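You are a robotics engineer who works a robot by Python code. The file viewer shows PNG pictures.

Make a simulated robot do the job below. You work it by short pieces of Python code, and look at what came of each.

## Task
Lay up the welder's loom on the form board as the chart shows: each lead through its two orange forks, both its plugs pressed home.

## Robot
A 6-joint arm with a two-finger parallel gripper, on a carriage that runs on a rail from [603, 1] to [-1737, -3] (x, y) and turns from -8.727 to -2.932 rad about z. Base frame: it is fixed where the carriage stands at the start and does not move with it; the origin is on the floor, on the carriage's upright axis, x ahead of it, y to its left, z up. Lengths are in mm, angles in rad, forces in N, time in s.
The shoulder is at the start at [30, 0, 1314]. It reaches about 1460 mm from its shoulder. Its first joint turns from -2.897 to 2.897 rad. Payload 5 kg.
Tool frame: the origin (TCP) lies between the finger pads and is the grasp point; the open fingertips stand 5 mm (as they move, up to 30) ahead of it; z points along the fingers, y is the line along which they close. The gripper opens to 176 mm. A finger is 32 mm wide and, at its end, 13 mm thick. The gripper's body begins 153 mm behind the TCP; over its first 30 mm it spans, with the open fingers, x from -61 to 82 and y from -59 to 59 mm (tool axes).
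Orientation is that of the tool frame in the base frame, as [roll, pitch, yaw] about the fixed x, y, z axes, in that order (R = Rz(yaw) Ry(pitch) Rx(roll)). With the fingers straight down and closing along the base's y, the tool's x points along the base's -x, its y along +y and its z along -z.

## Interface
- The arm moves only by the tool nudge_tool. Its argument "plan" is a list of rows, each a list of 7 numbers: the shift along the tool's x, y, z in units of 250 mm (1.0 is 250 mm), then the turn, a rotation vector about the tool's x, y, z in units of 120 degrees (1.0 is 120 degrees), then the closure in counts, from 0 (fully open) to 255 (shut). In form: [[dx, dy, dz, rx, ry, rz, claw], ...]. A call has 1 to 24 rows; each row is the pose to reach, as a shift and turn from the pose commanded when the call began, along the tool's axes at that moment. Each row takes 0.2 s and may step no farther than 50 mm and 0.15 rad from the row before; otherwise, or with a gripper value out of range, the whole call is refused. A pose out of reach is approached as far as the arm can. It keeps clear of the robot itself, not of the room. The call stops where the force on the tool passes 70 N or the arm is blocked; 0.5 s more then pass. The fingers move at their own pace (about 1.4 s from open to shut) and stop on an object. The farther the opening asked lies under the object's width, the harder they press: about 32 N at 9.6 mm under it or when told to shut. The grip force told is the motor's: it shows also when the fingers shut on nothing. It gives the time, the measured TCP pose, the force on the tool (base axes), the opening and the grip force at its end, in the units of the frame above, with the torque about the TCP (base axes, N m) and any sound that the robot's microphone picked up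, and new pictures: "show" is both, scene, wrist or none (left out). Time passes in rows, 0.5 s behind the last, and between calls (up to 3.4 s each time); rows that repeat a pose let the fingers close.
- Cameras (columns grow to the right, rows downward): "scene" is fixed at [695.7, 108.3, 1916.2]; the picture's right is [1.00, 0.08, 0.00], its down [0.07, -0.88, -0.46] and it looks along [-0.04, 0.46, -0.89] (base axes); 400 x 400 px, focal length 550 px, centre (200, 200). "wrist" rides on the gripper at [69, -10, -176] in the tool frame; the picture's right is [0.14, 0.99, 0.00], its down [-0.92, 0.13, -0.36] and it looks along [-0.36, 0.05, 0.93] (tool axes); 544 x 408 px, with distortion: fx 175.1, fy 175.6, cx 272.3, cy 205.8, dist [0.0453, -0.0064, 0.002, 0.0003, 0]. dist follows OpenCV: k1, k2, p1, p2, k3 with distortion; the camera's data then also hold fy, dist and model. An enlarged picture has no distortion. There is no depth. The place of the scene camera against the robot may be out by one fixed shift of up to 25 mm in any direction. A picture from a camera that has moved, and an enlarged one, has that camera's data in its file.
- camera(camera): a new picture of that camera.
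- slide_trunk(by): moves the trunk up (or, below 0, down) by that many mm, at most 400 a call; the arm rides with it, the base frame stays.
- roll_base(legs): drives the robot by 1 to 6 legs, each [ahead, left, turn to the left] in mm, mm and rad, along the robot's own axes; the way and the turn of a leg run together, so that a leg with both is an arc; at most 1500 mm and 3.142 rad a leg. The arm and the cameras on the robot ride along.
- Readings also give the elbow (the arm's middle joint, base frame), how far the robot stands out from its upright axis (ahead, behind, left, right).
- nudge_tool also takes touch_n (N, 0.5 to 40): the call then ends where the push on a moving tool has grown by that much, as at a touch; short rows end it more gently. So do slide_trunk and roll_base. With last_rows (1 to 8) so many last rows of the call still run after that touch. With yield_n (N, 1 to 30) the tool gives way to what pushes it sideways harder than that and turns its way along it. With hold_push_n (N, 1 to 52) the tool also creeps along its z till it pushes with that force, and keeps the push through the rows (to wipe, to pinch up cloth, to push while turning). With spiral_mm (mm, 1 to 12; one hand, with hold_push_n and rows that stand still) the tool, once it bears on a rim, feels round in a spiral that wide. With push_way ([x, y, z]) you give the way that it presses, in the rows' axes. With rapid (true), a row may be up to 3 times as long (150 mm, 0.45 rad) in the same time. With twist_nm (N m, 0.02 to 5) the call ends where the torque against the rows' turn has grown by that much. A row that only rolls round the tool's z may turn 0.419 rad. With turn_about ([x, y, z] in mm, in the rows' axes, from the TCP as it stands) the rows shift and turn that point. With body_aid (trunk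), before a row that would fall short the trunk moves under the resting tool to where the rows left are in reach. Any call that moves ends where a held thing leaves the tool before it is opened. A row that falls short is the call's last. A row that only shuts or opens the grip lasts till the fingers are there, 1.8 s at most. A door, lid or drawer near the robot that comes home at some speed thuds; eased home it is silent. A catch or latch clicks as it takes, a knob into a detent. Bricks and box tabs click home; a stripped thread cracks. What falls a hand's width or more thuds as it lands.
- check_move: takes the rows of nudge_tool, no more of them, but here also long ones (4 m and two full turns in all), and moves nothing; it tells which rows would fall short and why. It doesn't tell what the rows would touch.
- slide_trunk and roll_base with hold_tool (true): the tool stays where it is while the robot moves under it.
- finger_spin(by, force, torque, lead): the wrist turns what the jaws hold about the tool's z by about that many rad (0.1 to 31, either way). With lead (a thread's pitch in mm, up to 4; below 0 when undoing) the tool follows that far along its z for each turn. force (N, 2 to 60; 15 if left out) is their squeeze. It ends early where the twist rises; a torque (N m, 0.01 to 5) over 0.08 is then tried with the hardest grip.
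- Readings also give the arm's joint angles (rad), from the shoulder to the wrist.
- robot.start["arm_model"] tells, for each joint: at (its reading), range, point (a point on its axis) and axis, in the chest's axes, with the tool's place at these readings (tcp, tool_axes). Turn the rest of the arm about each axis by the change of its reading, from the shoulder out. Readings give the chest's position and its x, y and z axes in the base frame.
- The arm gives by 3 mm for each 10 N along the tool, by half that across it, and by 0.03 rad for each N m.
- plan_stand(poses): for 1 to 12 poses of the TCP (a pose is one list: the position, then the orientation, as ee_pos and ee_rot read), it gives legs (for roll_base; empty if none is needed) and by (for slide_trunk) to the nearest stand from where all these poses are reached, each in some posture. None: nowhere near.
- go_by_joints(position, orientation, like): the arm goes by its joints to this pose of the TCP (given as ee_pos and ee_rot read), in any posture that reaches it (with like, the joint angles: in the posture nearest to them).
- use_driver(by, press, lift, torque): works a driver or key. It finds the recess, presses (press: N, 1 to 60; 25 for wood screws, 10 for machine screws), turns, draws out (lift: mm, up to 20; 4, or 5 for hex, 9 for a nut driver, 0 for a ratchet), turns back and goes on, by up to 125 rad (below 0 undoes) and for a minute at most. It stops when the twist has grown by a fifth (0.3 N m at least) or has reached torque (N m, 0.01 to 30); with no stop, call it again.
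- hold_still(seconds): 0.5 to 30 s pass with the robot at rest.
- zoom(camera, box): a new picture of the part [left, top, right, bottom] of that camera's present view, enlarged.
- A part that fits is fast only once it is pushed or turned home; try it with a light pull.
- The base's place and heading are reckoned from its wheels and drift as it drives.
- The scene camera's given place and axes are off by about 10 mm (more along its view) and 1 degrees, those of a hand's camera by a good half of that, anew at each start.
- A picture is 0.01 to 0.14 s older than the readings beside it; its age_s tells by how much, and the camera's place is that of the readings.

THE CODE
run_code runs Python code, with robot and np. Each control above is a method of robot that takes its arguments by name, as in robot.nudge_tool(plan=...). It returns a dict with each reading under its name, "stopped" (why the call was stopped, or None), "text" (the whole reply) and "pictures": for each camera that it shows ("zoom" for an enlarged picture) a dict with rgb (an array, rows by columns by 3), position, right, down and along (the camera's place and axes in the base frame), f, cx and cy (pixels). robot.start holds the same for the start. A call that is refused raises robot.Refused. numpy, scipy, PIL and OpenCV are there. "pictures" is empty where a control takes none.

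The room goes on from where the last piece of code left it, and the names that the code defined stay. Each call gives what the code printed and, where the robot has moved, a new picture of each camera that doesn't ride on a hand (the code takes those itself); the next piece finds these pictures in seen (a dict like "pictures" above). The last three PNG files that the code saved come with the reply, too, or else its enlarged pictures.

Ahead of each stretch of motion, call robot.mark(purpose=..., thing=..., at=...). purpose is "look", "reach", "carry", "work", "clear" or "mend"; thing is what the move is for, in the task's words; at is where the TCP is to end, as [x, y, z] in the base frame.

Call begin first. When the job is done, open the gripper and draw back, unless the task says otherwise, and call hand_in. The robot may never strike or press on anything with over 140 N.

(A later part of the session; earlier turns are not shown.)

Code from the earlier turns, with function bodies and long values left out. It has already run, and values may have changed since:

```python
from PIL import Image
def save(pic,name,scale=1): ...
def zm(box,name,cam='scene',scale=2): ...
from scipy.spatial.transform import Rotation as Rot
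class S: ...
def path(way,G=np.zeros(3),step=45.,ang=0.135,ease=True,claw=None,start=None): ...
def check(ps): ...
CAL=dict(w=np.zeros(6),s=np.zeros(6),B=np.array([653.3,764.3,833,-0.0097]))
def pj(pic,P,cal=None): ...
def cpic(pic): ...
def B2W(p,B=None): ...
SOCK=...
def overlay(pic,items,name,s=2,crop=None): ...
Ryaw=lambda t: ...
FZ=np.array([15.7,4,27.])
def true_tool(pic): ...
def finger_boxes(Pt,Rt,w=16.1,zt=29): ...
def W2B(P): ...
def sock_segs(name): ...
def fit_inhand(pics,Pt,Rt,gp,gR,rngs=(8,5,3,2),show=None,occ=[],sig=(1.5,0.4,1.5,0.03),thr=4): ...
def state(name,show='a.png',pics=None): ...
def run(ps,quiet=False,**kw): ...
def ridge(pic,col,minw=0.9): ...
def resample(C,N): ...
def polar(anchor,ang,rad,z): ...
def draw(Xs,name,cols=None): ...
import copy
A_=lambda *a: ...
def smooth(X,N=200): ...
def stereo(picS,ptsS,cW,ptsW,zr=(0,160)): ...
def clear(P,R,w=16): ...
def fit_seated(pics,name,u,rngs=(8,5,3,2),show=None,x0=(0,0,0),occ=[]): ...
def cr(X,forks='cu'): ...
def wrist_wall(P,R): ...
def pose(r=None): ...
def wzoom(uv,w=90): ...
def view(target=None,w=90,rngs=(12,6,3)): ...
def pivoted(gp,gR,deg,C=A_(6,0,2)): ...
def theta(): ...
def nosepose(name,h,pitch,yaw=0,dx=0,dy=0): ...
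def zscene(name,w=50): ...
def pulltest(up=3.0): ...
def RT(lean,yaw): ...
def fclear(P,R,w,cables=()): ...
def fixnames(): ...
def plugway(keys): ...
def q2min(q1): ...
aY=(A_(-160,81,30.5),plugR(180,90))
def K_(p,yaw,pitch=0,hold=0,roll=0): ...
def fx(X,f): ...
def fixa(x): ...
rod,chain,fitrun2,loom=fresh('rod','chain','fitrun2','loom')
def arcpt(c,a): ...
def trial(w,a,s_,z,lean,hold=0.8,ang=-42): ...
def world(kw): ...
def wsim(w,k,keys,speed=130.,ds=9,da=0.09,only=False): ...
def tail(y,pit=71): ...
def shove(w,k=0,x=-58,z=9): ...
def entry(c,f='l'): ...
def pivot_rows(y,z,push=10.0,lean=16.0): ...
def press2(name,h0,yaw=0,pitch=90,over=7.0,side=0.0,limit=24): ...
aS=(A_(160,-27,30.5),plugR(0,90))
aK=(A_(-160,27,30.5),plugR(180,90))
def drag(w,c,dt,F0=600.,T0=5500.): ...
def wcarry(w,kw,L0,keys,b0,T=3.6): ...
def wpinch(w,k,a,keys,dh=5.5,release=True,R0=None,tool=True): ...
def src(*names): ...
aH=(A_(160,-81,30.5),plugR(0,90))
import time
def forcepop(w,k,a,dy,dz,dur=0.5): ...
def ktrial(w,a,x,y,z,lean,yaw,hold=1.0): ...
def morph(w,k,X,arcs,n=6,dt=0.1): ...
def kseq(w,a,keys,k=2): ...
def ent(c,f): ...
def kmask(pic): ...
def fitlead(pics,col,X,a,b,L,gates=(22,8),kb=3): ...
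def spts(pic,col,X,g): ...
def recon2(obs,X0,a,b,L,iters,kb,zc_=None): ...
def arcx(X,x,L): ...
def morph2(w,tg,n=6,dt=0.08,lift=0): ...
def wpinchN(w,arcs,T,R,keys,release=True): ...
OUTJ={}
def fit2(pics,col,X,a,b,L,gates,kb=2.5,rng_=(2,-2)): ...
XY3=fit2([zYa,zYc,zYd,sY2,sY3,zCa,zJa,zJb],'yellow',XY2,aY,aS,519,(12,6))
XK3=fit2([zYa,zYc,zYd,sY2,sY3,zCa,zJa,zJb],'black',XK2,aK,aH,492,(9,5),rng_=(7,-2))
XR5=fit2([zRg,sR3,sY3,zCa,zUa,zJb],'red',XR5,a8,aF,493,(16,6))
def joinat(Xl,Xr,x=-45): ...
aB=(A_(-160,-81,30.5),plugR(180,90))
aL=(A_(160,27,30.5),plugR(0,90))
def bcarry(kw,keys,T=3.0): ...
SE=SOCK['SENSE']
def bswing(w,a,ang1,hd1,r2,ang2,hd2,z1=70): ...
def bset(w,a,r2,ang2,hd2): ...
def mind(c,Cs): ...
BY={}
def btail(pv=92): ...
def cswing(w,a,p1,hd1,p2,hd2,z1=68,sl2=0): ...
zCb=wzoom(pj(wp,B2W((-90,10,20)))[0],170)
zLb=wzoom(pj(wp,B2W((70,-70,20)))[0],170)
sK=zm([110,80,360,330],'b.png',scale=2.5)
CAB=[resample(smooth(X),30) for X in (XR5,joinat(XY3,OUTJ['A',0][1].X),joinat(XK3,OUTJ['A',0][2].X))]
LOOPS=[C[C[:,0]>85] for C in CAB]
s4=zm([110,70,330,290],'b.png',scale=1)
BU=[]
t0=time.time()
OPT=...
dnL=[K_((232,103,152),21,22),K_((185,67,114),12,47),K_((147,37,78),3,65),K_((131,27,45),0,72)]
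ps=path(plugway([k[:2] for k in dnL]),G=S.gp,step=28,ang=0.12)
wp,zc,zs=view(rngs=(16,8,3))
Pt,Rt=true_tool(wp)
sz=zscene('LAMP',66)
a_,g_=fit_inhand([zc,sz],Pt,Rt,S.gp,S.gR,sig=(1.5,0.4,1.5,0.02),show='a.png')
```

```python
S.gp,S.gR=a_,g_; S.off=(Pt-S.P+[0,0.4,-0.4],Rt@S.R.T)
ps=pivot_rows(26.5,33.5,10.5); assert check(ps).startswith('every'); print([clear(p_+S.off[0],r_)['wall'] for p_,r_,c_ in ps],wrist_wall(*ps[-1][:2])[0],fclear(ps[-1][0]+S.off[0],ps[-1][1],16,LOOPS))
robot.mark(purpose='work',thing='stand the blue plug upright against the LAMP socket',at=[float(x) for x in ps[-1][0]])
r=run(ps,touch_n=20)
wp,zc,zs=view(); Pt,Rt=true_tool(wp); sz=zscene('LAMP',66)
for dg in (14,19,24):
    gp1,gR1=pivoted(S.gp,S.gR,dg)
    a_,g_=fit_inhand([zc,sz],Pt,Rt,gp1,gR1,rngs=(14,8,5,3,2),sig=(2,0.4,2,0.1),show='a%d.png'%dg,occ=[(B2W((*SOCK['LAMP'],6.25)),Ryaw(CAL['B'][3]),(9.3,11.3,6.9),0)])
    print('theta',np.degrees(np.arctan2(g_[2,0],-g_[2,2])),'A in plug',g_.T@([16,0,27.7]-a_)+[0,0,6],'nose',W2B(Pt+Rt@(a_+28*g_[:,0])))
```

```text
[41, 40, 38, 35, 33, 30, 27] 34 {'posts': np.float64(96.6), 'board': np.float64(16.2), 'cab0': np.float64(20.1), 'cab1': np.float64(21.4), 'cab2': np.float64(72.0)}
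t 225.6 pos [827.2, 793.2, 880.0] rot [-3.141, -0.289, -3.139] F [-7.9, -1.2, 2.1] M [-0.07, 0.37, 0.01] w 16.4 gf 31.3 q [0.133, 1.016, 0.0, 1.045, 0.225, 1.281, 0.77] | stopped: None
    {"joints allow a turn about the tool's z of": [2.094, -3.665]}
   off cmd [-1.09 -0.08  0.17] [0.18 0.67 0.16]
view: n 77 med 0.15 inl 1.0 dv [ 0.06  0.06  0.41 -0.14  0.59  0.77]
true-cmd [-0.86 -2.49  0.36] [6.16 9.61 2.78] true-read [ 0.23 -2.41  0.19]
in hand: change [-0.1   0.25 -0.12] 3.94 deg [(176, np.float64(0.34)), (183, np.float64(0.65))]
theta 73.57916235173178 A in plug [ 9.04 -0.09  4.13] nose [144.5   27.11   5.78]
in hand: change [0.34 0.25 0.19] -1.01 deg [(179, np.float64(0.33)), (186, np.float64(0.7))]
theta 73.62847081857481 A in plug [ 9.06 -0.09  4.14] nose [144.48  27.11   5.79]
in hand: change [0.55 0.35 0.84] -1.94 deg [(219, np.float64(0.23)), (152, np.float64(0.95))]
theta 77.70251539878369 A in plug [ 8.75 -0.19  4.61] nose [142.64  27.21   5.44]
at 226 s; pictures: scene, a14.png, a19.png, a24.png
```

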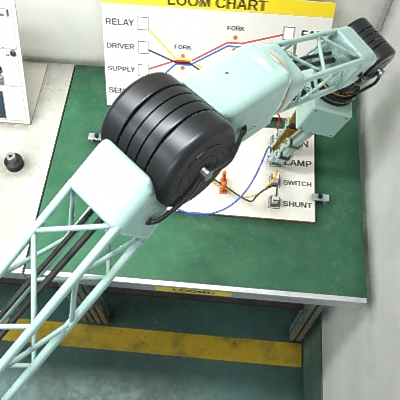

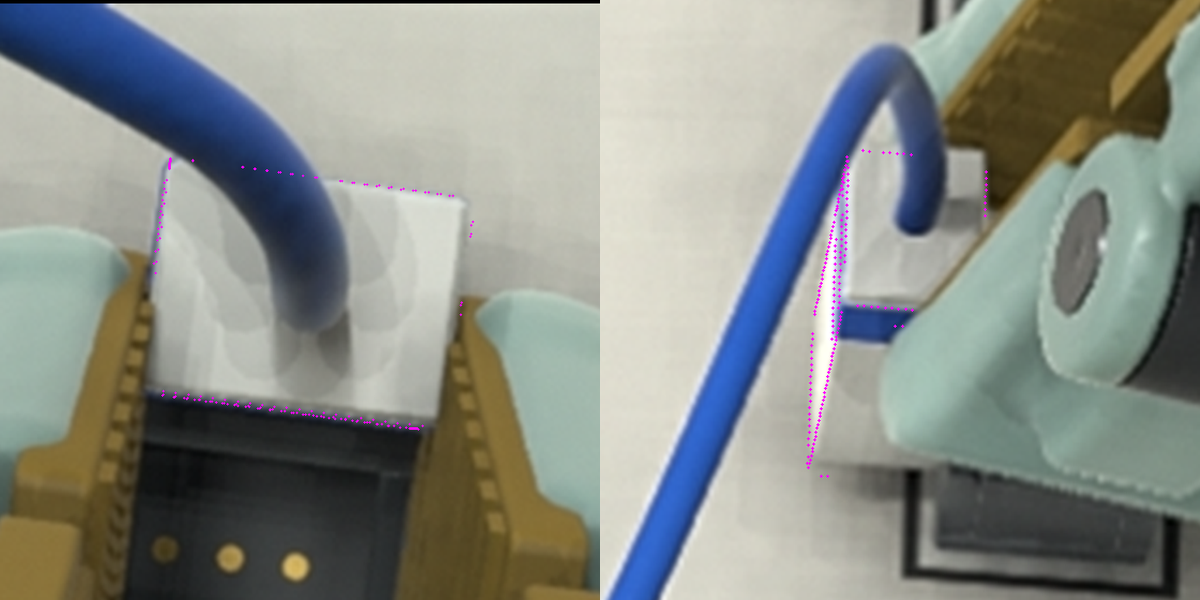

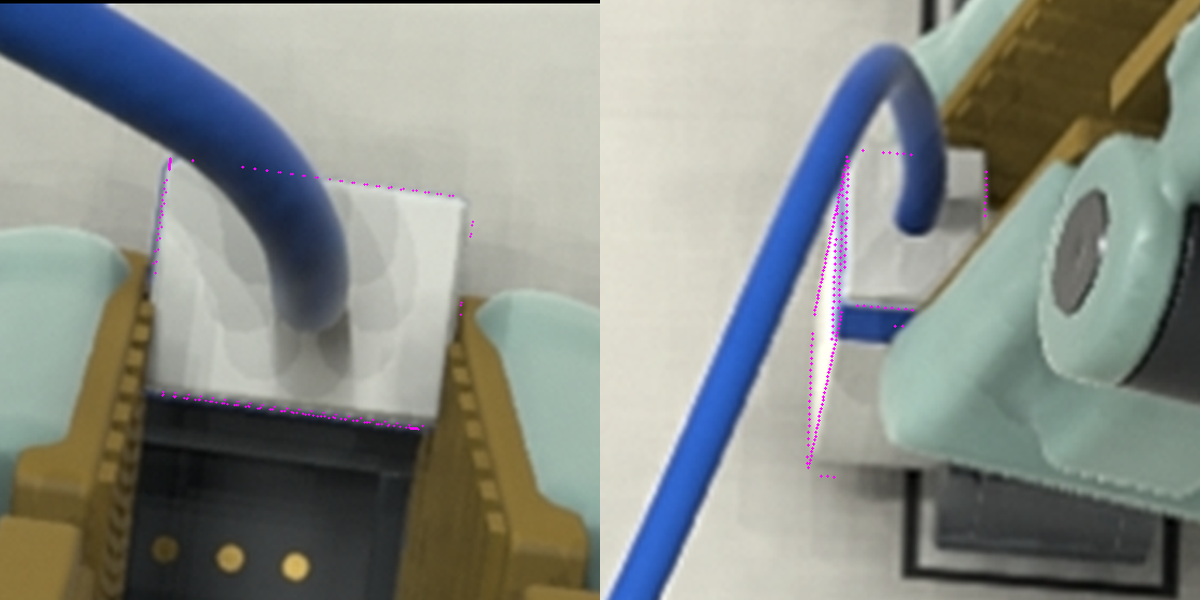

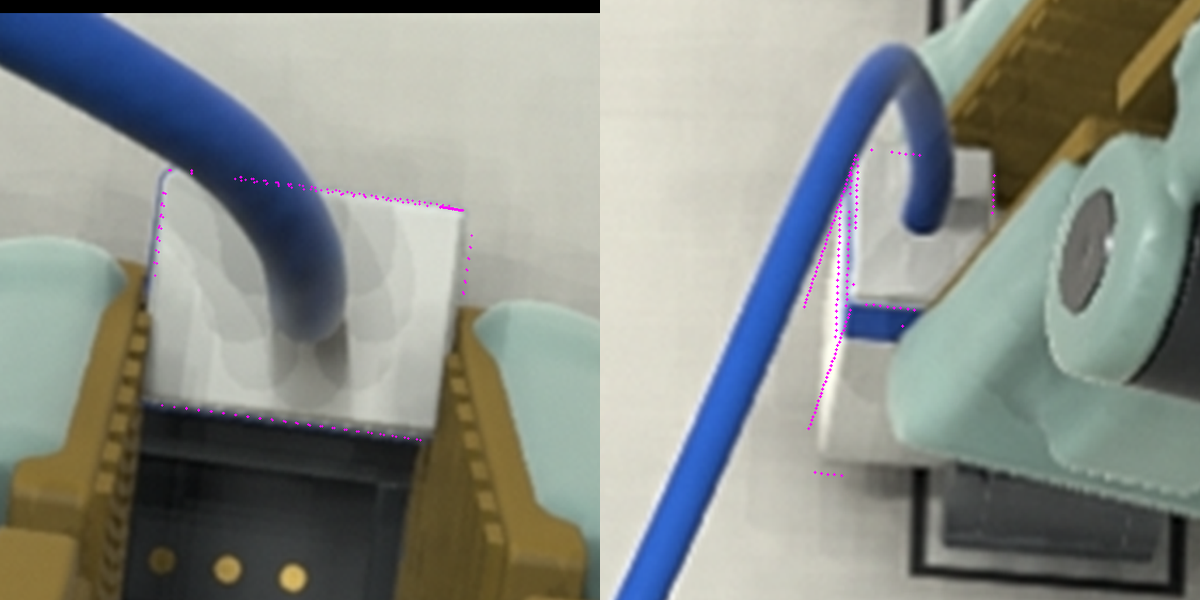

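```python
gp1,gR1=pivoted(S.gp,S.gR,18)
a_,g_=fit_inhand([zc,sz],Pt,Rt,gp1,gR1,rngs=(8,5,3,2),sig=(2,0.4,2,0.05),occ=[(B2W((*SOCK['LAMP'],6.25)),Ryaw(CAL['B'][3]),(9.3,11.3,6.9),0)])
S.gp,S.gR=a_,g_; S.gp[1]=0.1
S.off=(A_(2.0,-1.2,0.6),Rot.from_rotvec([0.003,0.0,0]).as_matrix()); pit=theta()+15.8; print(pit)
ps=[(*nosepose('LAMP',h,pit,dx=dx),255) for dx,h in((-16.5,-5),(-17,0.5),(-13,5.5),(-6,6),(0,5))]
print([(p_-S.P).round(1).tolist() for p_,r_,c_ in ps],clear(ps[-1][0]+S.off[0],ps[-1][1]),wrist_wall(*ps[-1][:2])[0]); assert check(ps).startswith('every')
robot.mark(purpose='carry',thing='right plug of the blue lead to the LAMP socket',at=[float(x) for x in ps[-1][0]])
r=run(ps)
wp,zc,zs=view(); Pt,Rt=true_tool(wp); sz=zscene('LAMP',66)
a_,g_=fit_inhand([zc,sz],Pt,Rt,S.gp,S.gR,rngs=(12,8,5,3,2),sig=(2,0.4,2,0.08)); S.gp,S.gR=a_,g_
a_,g_=state('LAMP'); print(theta(),'A',g_.T@([16,0,27.7]-a_)+[0,0,6])
overlay(zc,[(pj(zc,sock_segs('LAMP')),(0,255,255)),(pj(zc,sock_segs('SWITCH')),(0,255,255)),(pj(zc,sock_segs('FAN')),(0,255,255))],'b.png',2)
```

```text
in hand: change [0.25 0.25 0.13] -0.02 deg [(177, np.float64(0.32)), (186, np.float64(0.69))]
89.4229217682747
[[-4.3, -1.3, 1.7], [-4.8, -1.3, 7.2], [-0.8, -1.3, 12.2], [6.2, -1.3, 12.7], [12.2, -1.3, 11.7]] {'chart': 96, 'wall': 16, 'posts': 108, 'board': 27, 'table': 39} 22
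t 227.2 pos [841.8, 791.5, 890.9] rot [-3.14, -0.277, -3.139] F [-0.1, 0.1, -0.3] M [-0.02, 0.01, 0.03] w 16.4 gf 31.4 q [0.141, 1.016, 0.0, 1.016, 0.215, 1.302, 0.771] | stopped: None
    {"joints allow a turn about the tool's z of": [2.094, -3.665]}
   off cmd [ 1.32 -0.46 -0.63] [0.08 0.07 0.1 ]
view: n 252 med 0.05 inl 0.96 dv [ 0.15  0.22 -2.33 -0.7  -0.92  1.24]
true-cmd [ 0.98 -0.85  2.2 ] [ 2.97 -1.25  1.03] true-read [-0.34 -0.39  2.83]
in hand: change [-0.33 -0.12  1.72] 0.03 deg [(187, np.float64(0.37)), (187, np.float64(0.51))]
in hand: change [-0.01 -0.    0.03] 0.0 deg [(187, np.float64(0.36)), (188, np.float64(0.51))]
nose rel socket rim [-1.14  0.2   4.8 ] dir [ 0.62 -0.  ]
73.6507126045438 A [7.28 0.02 4.31]
at 227 s; pictures: scene, a.png, b.png
```

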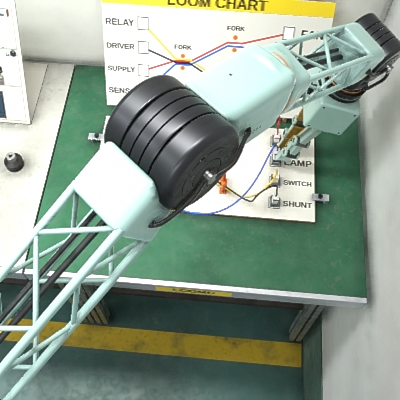

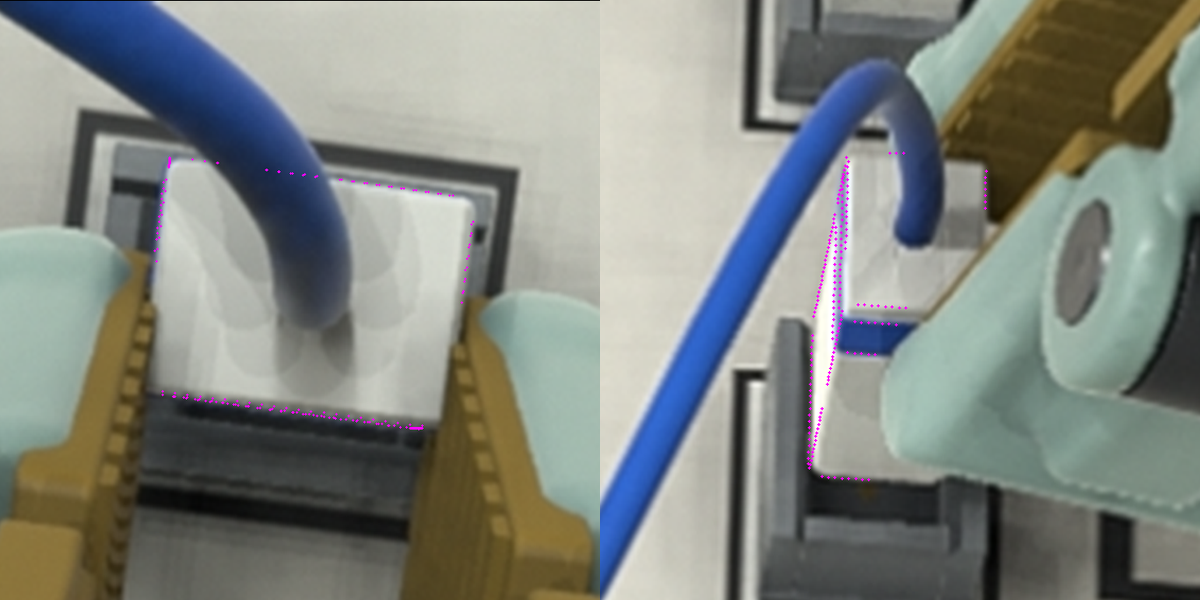

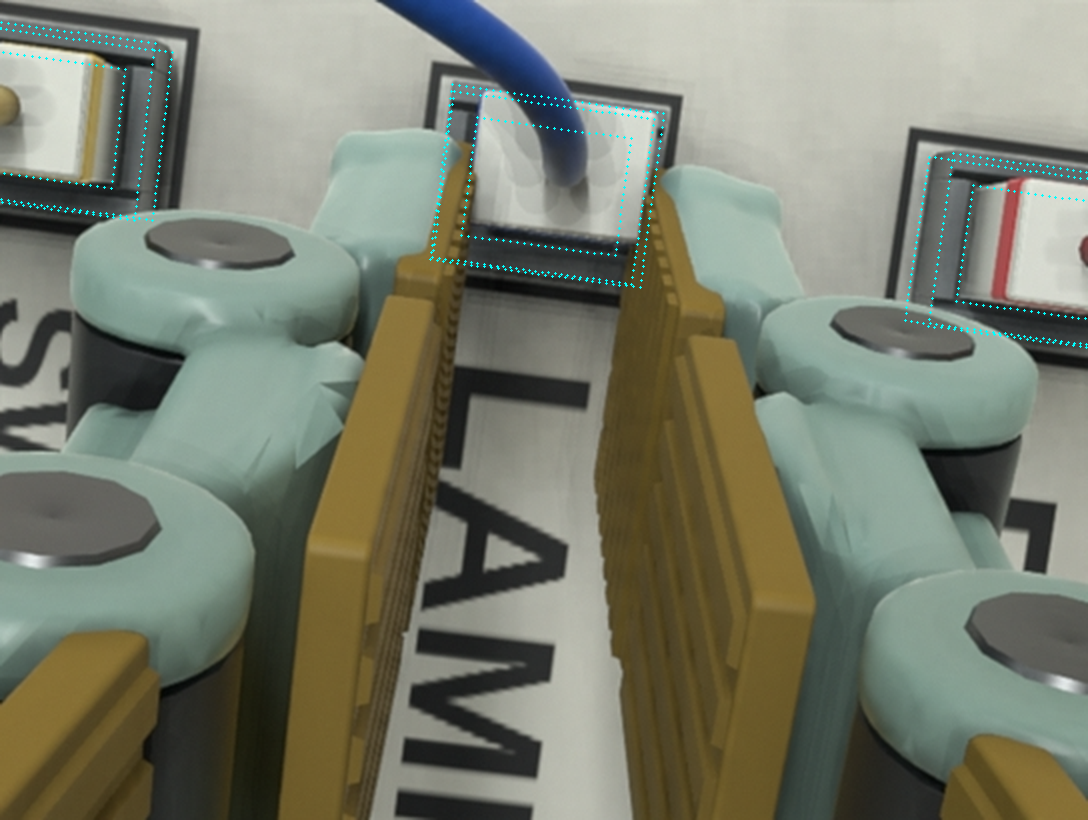

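```python
S.gp,S.gR=a_,g_; S.off=(Pt-S.P,Rt@S.R.T)
P_,R_=nosepose('LAMP',-10,89.3); print(clear(P_+S.off[0],R_),wrist_wall(P_,R_)[0])
r=press2('LAMP',3.8,pitch=89.3,side=-0.1,over=8.0)
heard=r.get('heard'); sz=zscene('LAMP',66); Pr,Rr_=pose(r)
x,im=fit_seated([sz],'LAMP',1,occ=finger_boxes(Pr+[0,0,1],Rr_,zt=FZ[2]+1))
if heard and 'snap' in heard:
    robot.mark(purpose='work',thing='light pull on the blue plug in LAMP',at=[float(v) for v in S.seat]); r=pulltest(2.5)
    sz=zscene('LAMP',66); Pr,Rr_=pose(r); x,im2=fit_seated([sz],'LAMP',1,occ=finger_boxes(Pr+[0,0,1],Rr_,zt=FZ[2]+1)); im+=im2
out=Image.new('RGB',(1000,500))
for i,m_ in enumerate(im): out.paste(m_,(500*i,0))
out.save('a.png')
wp,zc,zs=view(); Pt,Rt=true_tool(wp); save(wp,'w.png',2); wpM=wp; s6=zm([120,100,320,260],'b.png',scale=2.5)
```

```text
{'chart': 92, 'wall': 17, 'posts': 108, 'board': 14, 'table': 26} 21
t 229.9 pos [843.5, 790.5, 875.6] rot [3.135, -0.286, -3.137] F [-1.4, -0.5, 18.2] M [-0.03, 0.45, -0.01] w 16.4 gf 31.7 q [0.145, 1.033, 0.0, 1.012, 0.225, 1.293, 0.761] | stopped: None
    {"joints allow a turn about the tool's z of": [2.094, -3.665], 'heard': 'snap'}
   off cmd [ 2.74 -1.24  6.83] [0.53 0.67 0.14]
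LAMP above seat -0.44 lean about x, y [-0.08 -5.2 ] med 0.82
t 230.9 pos [843.2, 790.5, 875.9] rot [3.138, -0.279, -3.136] F [-2.9, 2.8, -3.4] M [0.11, 0.05, -0.09] w 16.4 gf 31.3 q [0.143, 1.026, 0.0, 1.023, 0.22, 1.283, 0.764] | stopped: None
    {"joints allow a turn about the tool's z of": [2.094, -3.665]}
   off cmd [ 1.64 -1.24 -3.37] [0.37 0.27 0.25]
LAMP above seat -0.40 lean about x, y [-0.65 -5.24] med 0.77
view: n 244 med 0.15 inl 0.89 dv [ 1.33  0.37 -1.66 -1.08 -2.81 -0.81]
true-cmd [ 1.08 -0.73 -0.65] [ 6.22  2.29 -0.05] true-read [-0.56  0.51  2.72]
at 231 s; pictures: scene, a.png, w.png, b.png
```

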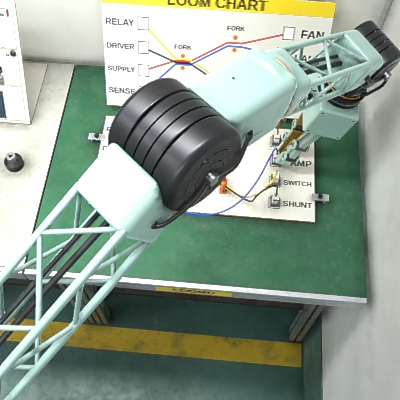

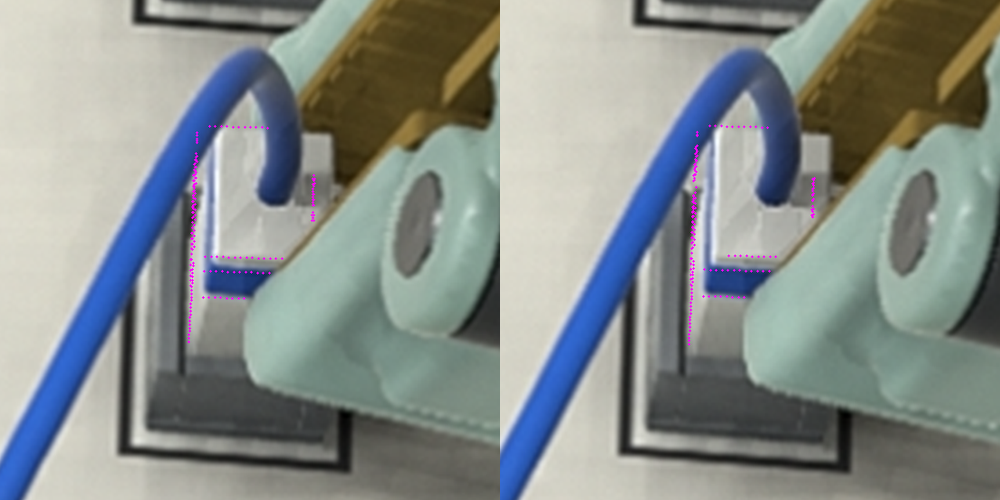

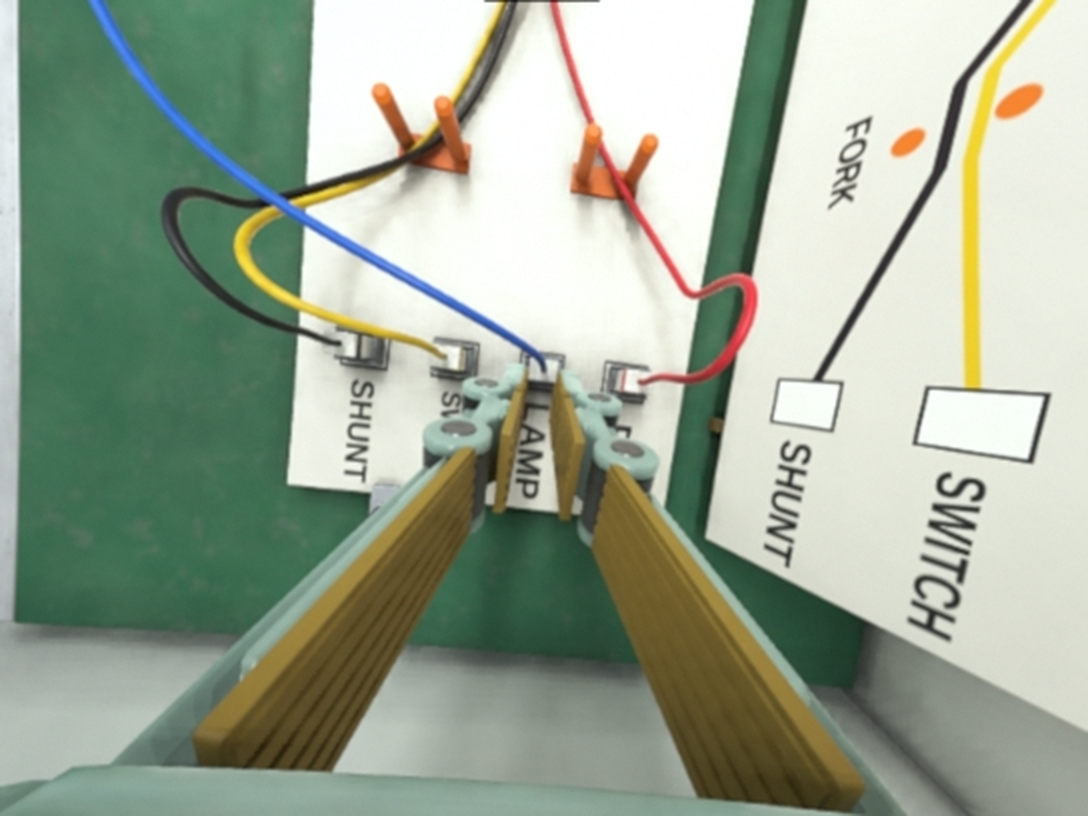

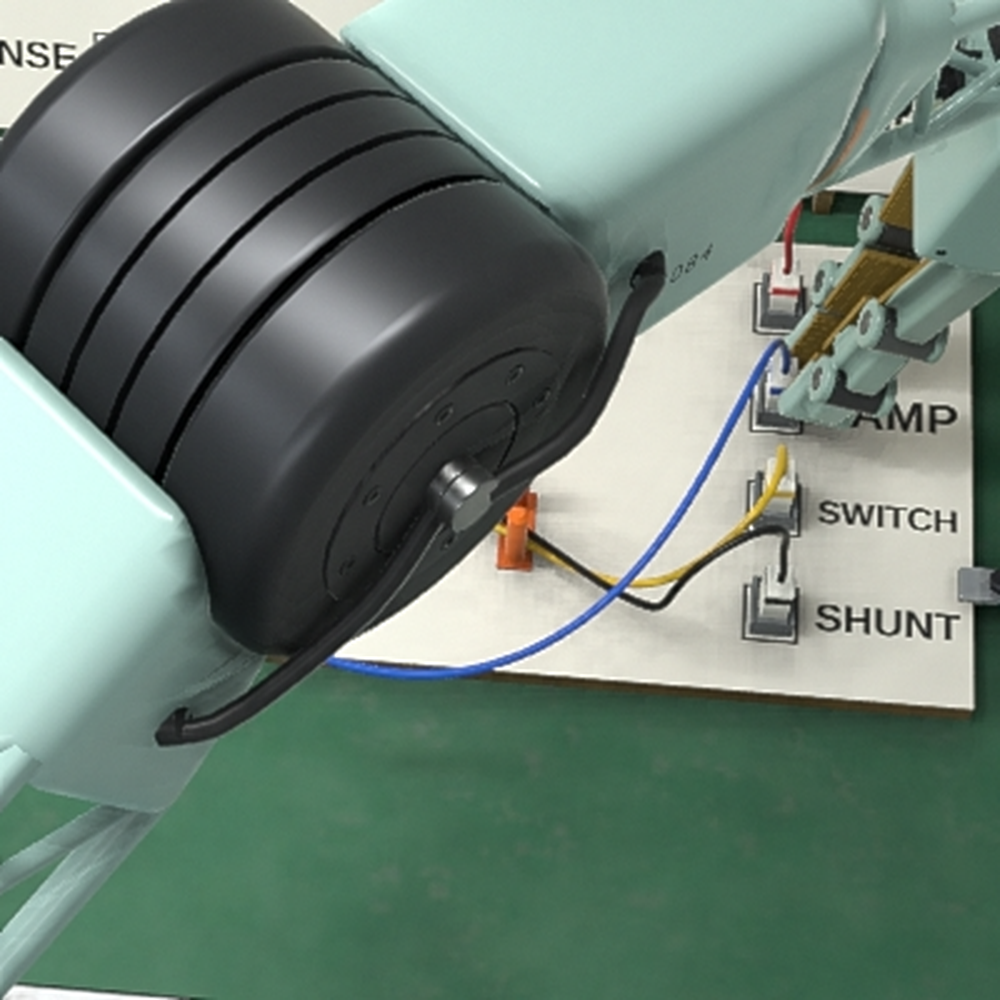

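```python
fixnames(); t0=time.time()
zBa=wzoom((110,60),200); zBb=wzoom((200,140),170)
pb_=ridge(s6,'blue',0.6); pb_=pb_[np.argsort(pb_[:,0])]
for z_ in (zBa,zBb):
    print(stereo(s6,pb_[::10],cpic(z_),ridge(z_,'blue',1.5),zr=(-12,110)).round().tolist())
zYe=wzoom((160,110),190); 
XY5=fit2([zYe,s4,zLb,zCb,sK],'yellow',joinat(XY3,OUTJ['A',0][1].X),aY,aS,519,(14,6)); XK5=fit2([zYe,s4,zLb,zCb,sK],'black',joinat(XK3,OUTJ['A',0][2].X),aK,aH,492,(10,5),rng_=(7,-2))
print(cr(XY5,'cl'),cr(XK5,'cl'),time.time()-t0); draw([XY5,XK5,XR5],'a.png',['gold','black','red'])
```

```text
[[56.0, -146.0, 73.0], [68.0, -137.0, 75.0], [77.0, -130.0, 76.0], [84.0, -123.0, 78.0], [95.0, -110.0, 81.0], [101.0, -102.0, 83.0], [107.0, -91.0, 86.0], [113.0, -81.0, 86.0], [120.0, -67.0, 92.0], [125.0, -54.0, 87.0], [130.0, -42.0, 89.0], [135.0, -31.0, 92.0], [139.0, -21.0, 90.0]]
[[107.0, -92.0, 87.0], [113.0, -81.0, 86.0], [120.0, -66.0, 90.0], [126.0, -52.0, 85.0], [130.0, -42.0, 89.0], [135.0, -30.0, 89.0], [139.0, -17.0, 84.0], [147.0, 3.0, 79.0]]
{'c': [(2.1, 14.4)], 'l': [(-7.8, 7.7)]} {'c': [(-2.3, 16.2)], 'l': [(-1.6, 8.5)]} 13.218074560165405
at 231 s; pictures: a.png
```

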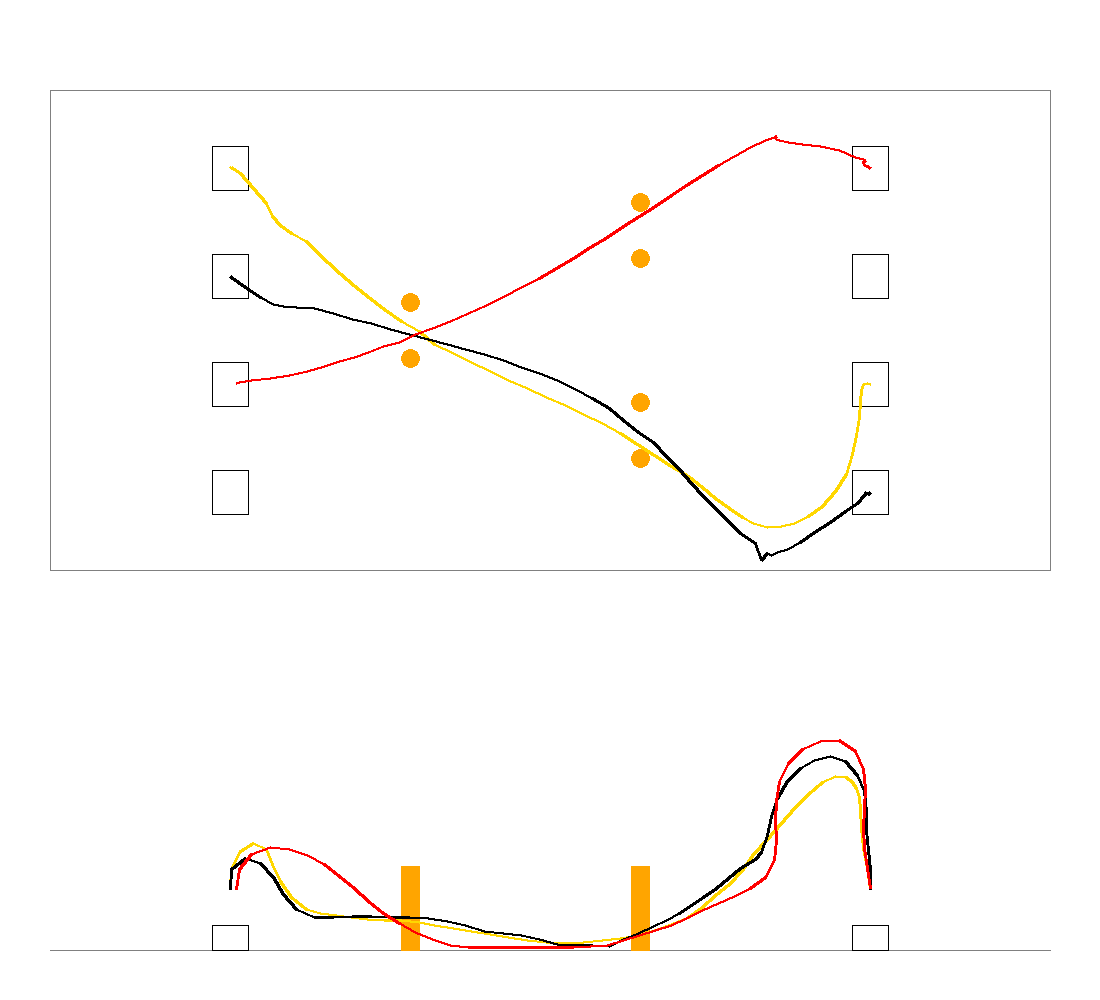

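```python
fixnames(); t0=time.time()
CAB=[resample(smooth(X),34) for X in (XR5,XY5,XK5)]; LOOPS=[C[C[:,0]>70] for C in CAB]
B0=resample(smooth(np.array([(-160,-81,30.5),(-155,-85,55),(-132,-103,72),(-95,-128,73),(-45,-152,70),(5,-158,70),(56,-146,73),(84,-123,78),(107,-91,85),(126,-52,88),(139,-19,87),(147,3,79),(157,22,58),(160,27,30.5)],float)),51)
print(np.linalg.norm(np.diff(B0,axis=0),axis=1).sum())
XB1=fit2([zBa,zBb,s6],'blue',B0,aB,aL,519,(10,5),kb=5,rng_=(10,-2))
BM=[]
for m_ in (0,1):
    w=copy.deepcopy(BY['c',m_]); w[0].cables=[]
    w=morph2(w,{0:(XB1,(100,180,260,340,420))},n=14,lift=90)
    w[0].cables=CAB; c=w[0]
    for k in range(3): w=morph2(w,{0:(XB1,(180,260,340))},n=1,dt=0.5)
    for dt in [0.1]*5+[1]*3: loom.step(w,dt)
    BM.append(w); print(arcpt(w[0],100),arcpt(w[0],350))
print(arcpt(XB1,100),arcpt(XB1,350),time.time()-t0)
draw([XB1,BM[0][0].X,BM[1][0].X]+CAB,'a.png',['blue','magenta','cyan','pink','gold','gray'])
```

```text
504.70434378517007
(array([-103.67, -119.25,   77.34]), np.float64(7.619631447067009), np.float64(-33.34558325195994)) (array([105.06, -87.96,  72.2 ]), np.float64(-24.622399849785275), np.float64(56.44288279854354))
(array([-103.26, -130.35,   70.63]), np.float64(15.05303757982926), np.float64(-36.966150757714985)) (array([ 99.86, -91.22,  49.77]), np.float64(-28.749993305745154), np.float64(52.82988746272764))
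(array([-107.45, -125.72,   89.04]), np.float64(-5.813575343023189), np.float64(-36.54194770293272)) (array([105.34, -94.51,  85.24]), np.float64(-10.159607195076877), np.float64(58.086761064092585)) 4.242804050445557
at 231 s; pictures: a.png
```

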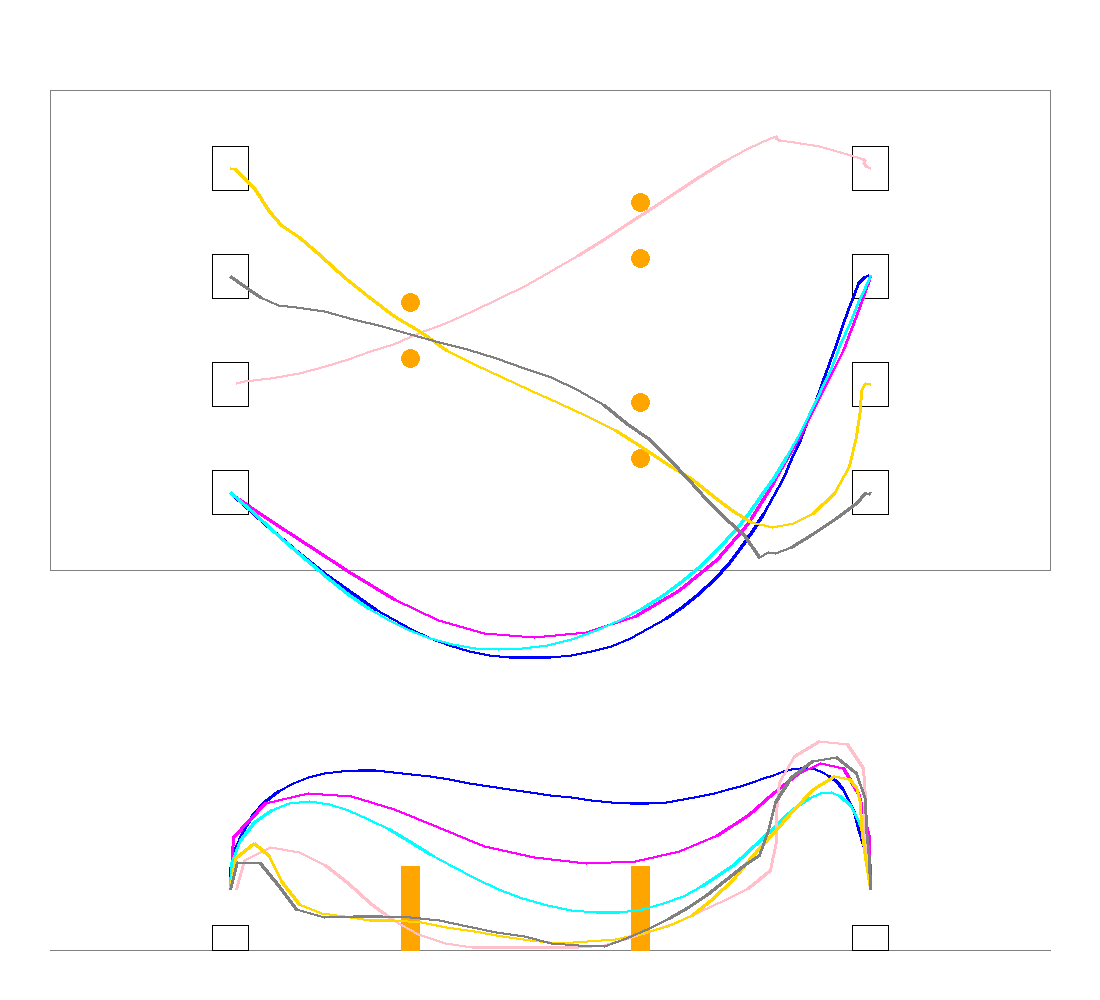

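```python
fixnames(); t0=time.time()
for base,f_ in ((0,1.7),(1,2.4)):
    w=copy.deepcopy(BM[base]); w[0].k*=f_; w[0].M0*=f_
    for dt in [0.1]*5+[1]*3: loom.step(w,dt)
    BM.append(w); print(arcpt(w[0],100),arcpt(w[0],350),cr(w[0].X,'l'))
def cfirst(w,a,z1,p1,hd1,p2,hd2,up=-10):
    p,sl_,hd_=arcpt(w[0],a); an0=np.degrees(np.arctan2(p[1]-SE[1],p[0]-SE[0])); r0=np.hypot(*(p[:2]-SE)); p1=A_(*p1,66); p2=A_(*p2,3)
    an1=np.degrees(np.arctan2(p1[1]-SE[1],p1[0]-SE[0])); r1=np.hypot(*(p1[:2]-SE))
    keys=[(polar(SE,an0+(an1-an0)*s_,r0+(r1-r0)*s_-5,z1),RT(up,hd_+(hd1-hd_)*s_),0.6) for s_ in (0.35,0.7)]+[(p1,RT(0,hd1),0.6),(p1,RT(0,hd1),1.0),((p1+p2)/2,RT(0,(hd1*2+hd2)/3),0.6),(p2,RT(0,hd2),0.6),(p2,RT(0,hd2),1.5)]
    return wpinch(w,0,a,keys)
OC={}
for par in [(100,82,(-110,-43),54,(-115,-57),50),(110,88,(-104,-37),52,(-110,-52),50)]:
    for m_,w in enumerate(BM):
        o=cfirst(w,*par); c=o[0]; OC[par[0],m_]=o
        print(par,m_,'entry',ent(c,'c'),'held',fx(c.held,'cu'),'after',fx(c.X,'cu'),[float(v) for v in mind(c,LOOPS)])
print(time.time()-t0)
draw([o[0].X for o in OC.values()]+CAB,'a.png',['blue','cyan','green','magenta','purple','brown','olive','black','pink','gold','gray'])
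c=OC[100,2][0]; draw(c.tr[::4],'b.png')
```

```text
(array([-114.23, -101.56,  108.9 ]), np.float64(-32.428306485602135), np.float64(-21.28089492343456)) (array([103.74, -49.56, 149.46]), np.float64(13.888546470936207), np.float64(46.893982338739946)) {'l': [(-46.7, 157.2)]}
(array([-123.48,  -83.8 ,  121.38]), np.float64(-49.880078524727914), np.float64(0.9987770827137552)) (array([ 92.96, -16.76, 164.86]), np.float64(26.227719583521957), np.float64(28.787695002791533)) {'l': [(9.1, 181.7)]}
(100, 82, (-110, -43), 54, (-115, -57), 50) 0 entry (19.9, 43.1) held c[[30.3, 40.1]] u[[22.4, 94.9]] after c[[27.6, 15.5]] u[[37.4, 64.6]] [18.9, 10.2, 6.9]
(100, 82, (-110, -43), 54, (-115, -57), 50) 1 entry (26.3, 37.3) held c[[29.2, 26.0]] u[[36.5, 70.1]] after c[[37.7, 9.3]] u[[51.6, 37.2]] [22.0, -1.4, -0.5]
(100, 82, (-110, -43), 54, (-115, -57), 50) 2 entry (5.1, 43.6) held c[[-1.5, 22.1]] u[[3.0, 114.3]] after c[[-3.2, 18.8]] u[[33.2, 85.4]] [33.4, 50.0, 75.6]
(100, 82, (-110, -43), 54, (-115, -57), 50) 3 entry (3.8, 41.7) held c[[-5.3, 21.8]] u[[-17.1, 122.7]] after c[[-1.7, 111.0]] u[[20.2, 157.9]] [32.3, 49.5, 99.3]
(110, 88, (-104, -37), 52, (-110, -52), 50) 0 entry (8.2, 41.9) held c[[-1.1, 20.4]] u[[18.9, 98.5]] after c[[-0.0, 17.8]] u[[38.4, 64.0]] [18.3, 11.0, 8.1]
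(110, 88, (-104, -37), 52, (-110, -52), 50) 1 entry (22.3, 41.3) held c[[30.4, 30.4]] u[[33.2, 70.6]] after c[[38.6, 9.0]] u[[50.5, 37.4]] [13.6, -1.2, -0.2]
(110, 88, (-104, -37), 52, (-110, -52), 50) 2 entry (0.7, 41.6) held c[[-4.7, 21.9]] u[[-0.3, 114.4]] after c[[-1.9, 17.1]] u[[25.8, 90.6]] [34.2, 50.0, 75.6]
(110, 88, (-104, -37), 52, (-110, -52), 50) 3 entry (-4.8, 40.8) held c[[-4.6, 27.9]] u[[-15.6, 123.8]] after c[[-0.6, 112.6]] u[[20.1, 157.7]] [34.1, 49.5, 99.3]
20.54833221435547
at 231 s; pictures: a.png, b.png
```

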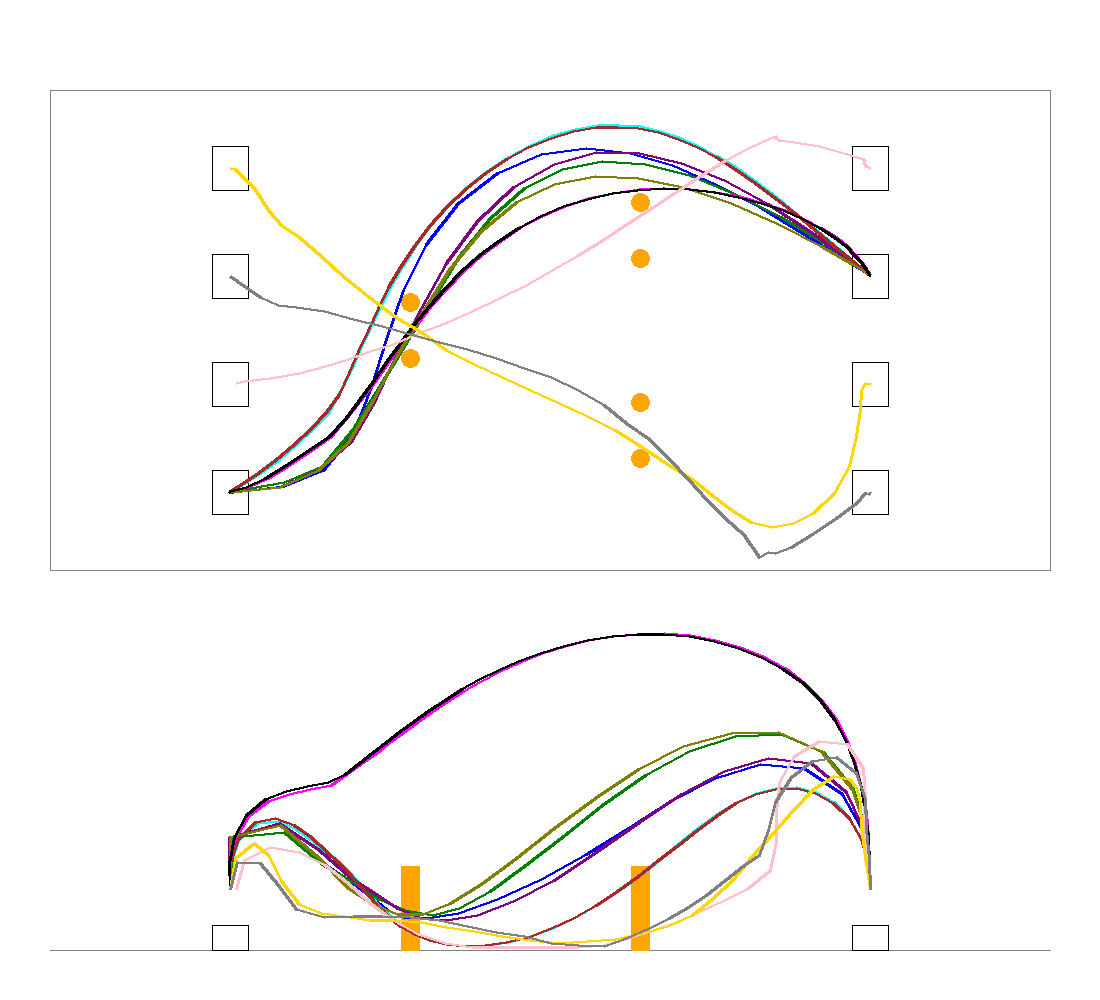

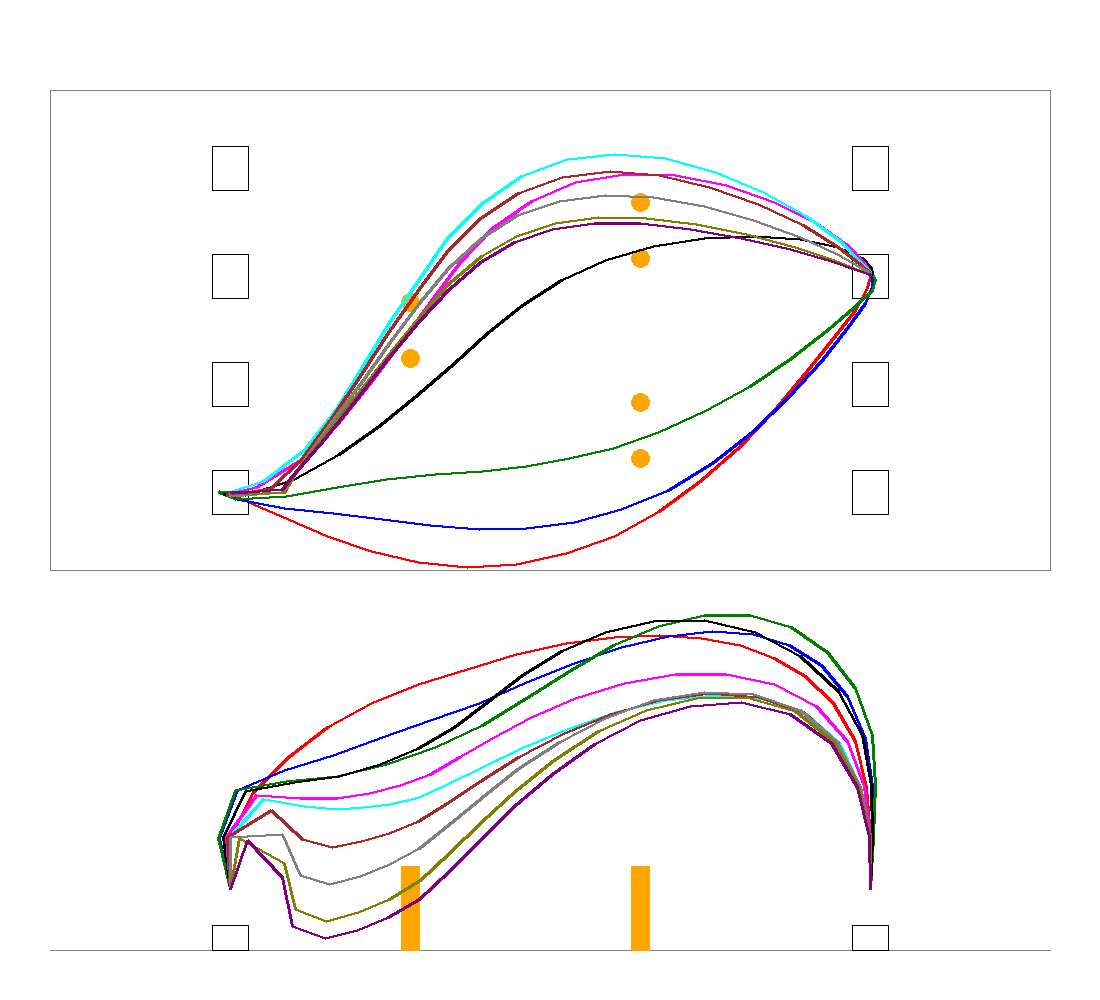

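```python
fixnames(); t0=time.time(); BM=BM[:2]
for base,fs in ((0,(1.1,1.17,1.25,1.33)),(1,(1.3,1.45,1.6,1.75))):
    best=None
    for f_ in fs:
        w=copy.deepcopy(BM[base]); w[0].k*=f_; w[0].M0*=f_
        for dt in [0.1]*5+[1]*3: loom.step(w,dt)
        z_=cr(w[0].X,'l')['l'][0][1]; print(base,f_,cr(w[0].X,'l'))
        if best is None or abs(z_-73)<best[0]: best=(abs(z_-73),w)
    BM.append(best[1])
def runkeys(w,a,keys,R0=None): return wpinch(w,0,a,[(A_(*p),RT(l_,y_),d_) for p,l_,y_,d_ in keys],R0=R0)
for a in (330,345,360): print(a,arcpt(XB1,a))
PL={'A':(345,[((92,-50,112),-18,50,0.7),((76,15,112),-28,42,0.7),((66,62,90),-34,32,0.6),((66,62,90),-34,32,1.0),((84,62,50),-24,16,0.6),((96,45,22),-10,-6,0.5),((100,26,3),0,-22,0.5),((100,26,3),0,-22,1.5)]),
    'B':(335,[((86,-56,112),-18,48,0.7),((68,12,108),-28,38,0.7),((62,58,82),-34,26,0.6),((62,58,82),-34,26,1.0),((80,58,46),-24,12,0.6),((90,44,22),-10,-8,0.5),((94,29,3),0,-22,0.5),((94,29,3),0,-22,1.5)])}
OD={}
for n_,(a,keys) in PL.items():
    for m_,w in enumerate(BM):
        o=runkeys(w,a,keys); c=o[0]; OD[n_,m_]=o
        print(n_,m_,'entry',ent(c,'u'),'held',fx(c.held,'cu'),'after',fx(c.X,'cu'),[float(v) for v in mind(c,LOOPS)])
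print(time.time()-t0)
draw([o[0].X for o in OD.values()]+CAB,'a.png',['blue','cyan','green','magenta','purple','brown','olive','black','pink','gold','gray'])
c=OD['A',2][0]; draw(c.tr[::6],'b.png')
```

```text
0 1.1 {'l': [(-92.9, 60.2)]}
0 1.17 {'l': [(-92.2, 75.2)]}
0 1.25 {'l': [(-89.2, 91.8)]}
0 1.33 {'l': [(-84.0, 107.4)]}
1 1.3 {'l': [(-95.8, 55.3)]}
1 1.45 {'l': [(-93.2, 82.5)]}
1 1.6 {'l': [(-84.0, 109.8)]}
1 1.75 {'l': [(-67.7, 135.6)]}
330 (array([  94.2 , -110.69,   81.57]), np.float64(-10.511816229746223), np.float64(51.936838367935714))
345 (array([102.71, -98.67,  84.36]), np.float64(-10.408216260056701), np.float64(56.9524875999983))
360 (array([110.35, -86.03,  86.95]), np.float64(-9.504454444859485), np.float64(60.786353889397134))
A 0 entry (-8.8, 43.3) held c[[-22.0, 58.2]] u[[-7.6, 9.4]] after c[[-51.9, 60.5]] u[[1.7, 5.3]] [20.1, 11.6, 13.7]
A 1 entry (-3.0, 40.9) held c[[-1.9, 57.0]] u[[-7.7, 9.4]] after c[[2.3, 57.6]] u[[-3.5, 6.3]] [20.1, -0.0, 0.8]
A 2 entry (-8.7, 43.1) held c[[-21.3, 62.6]] u[[-7.7, 11.7]] after c[[-40.5, 58.4]] u[[7.6, 11.1]] [20.1, 24.7, 20.6]
A 3 entry (3.1, 41.1) held c[[-5.1, 68.7]] u[[-7.9, 15.0]] after c[[27.3, 38.7]] u[[8.1, 11.1]] [19.5, 24.4, 21.2]
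B 0 entry (-2.2, 42.2) held c[[-27.4, 60.8]] u[[-8.5, 15.4]] after c[[-22.9, 48.5]] u[[7.6, 11.2]] [25.1, 11.2, 13.0]
B 1 entry (1.4, 41.0) held c[[-5.9, 58.5]] u[[-7.4, 11.5]] after c[[10.0, 47.1]] u[[8.0, 11.6]] [22.0, -0.1, 0.8]
B 2 entry (-1.7, 42.8) held c[[-27.1, 63.1]] u[[-8.5, 16.0]] after c[[-25.6, 49.9]] u[[8.8, 10.9]] [25.0, 24.5, 20.0]
B 3 entry (1.1, 43.1) held c[[-10.3, 66.8]] u[[-7.5, 14.6]] after c[[19.8, 40.0]] u[[8.1, 11.6]] [22.6, 24.3, 21.0]
29.84443736076355
at 231 s; pictures: a.png, b.png
```

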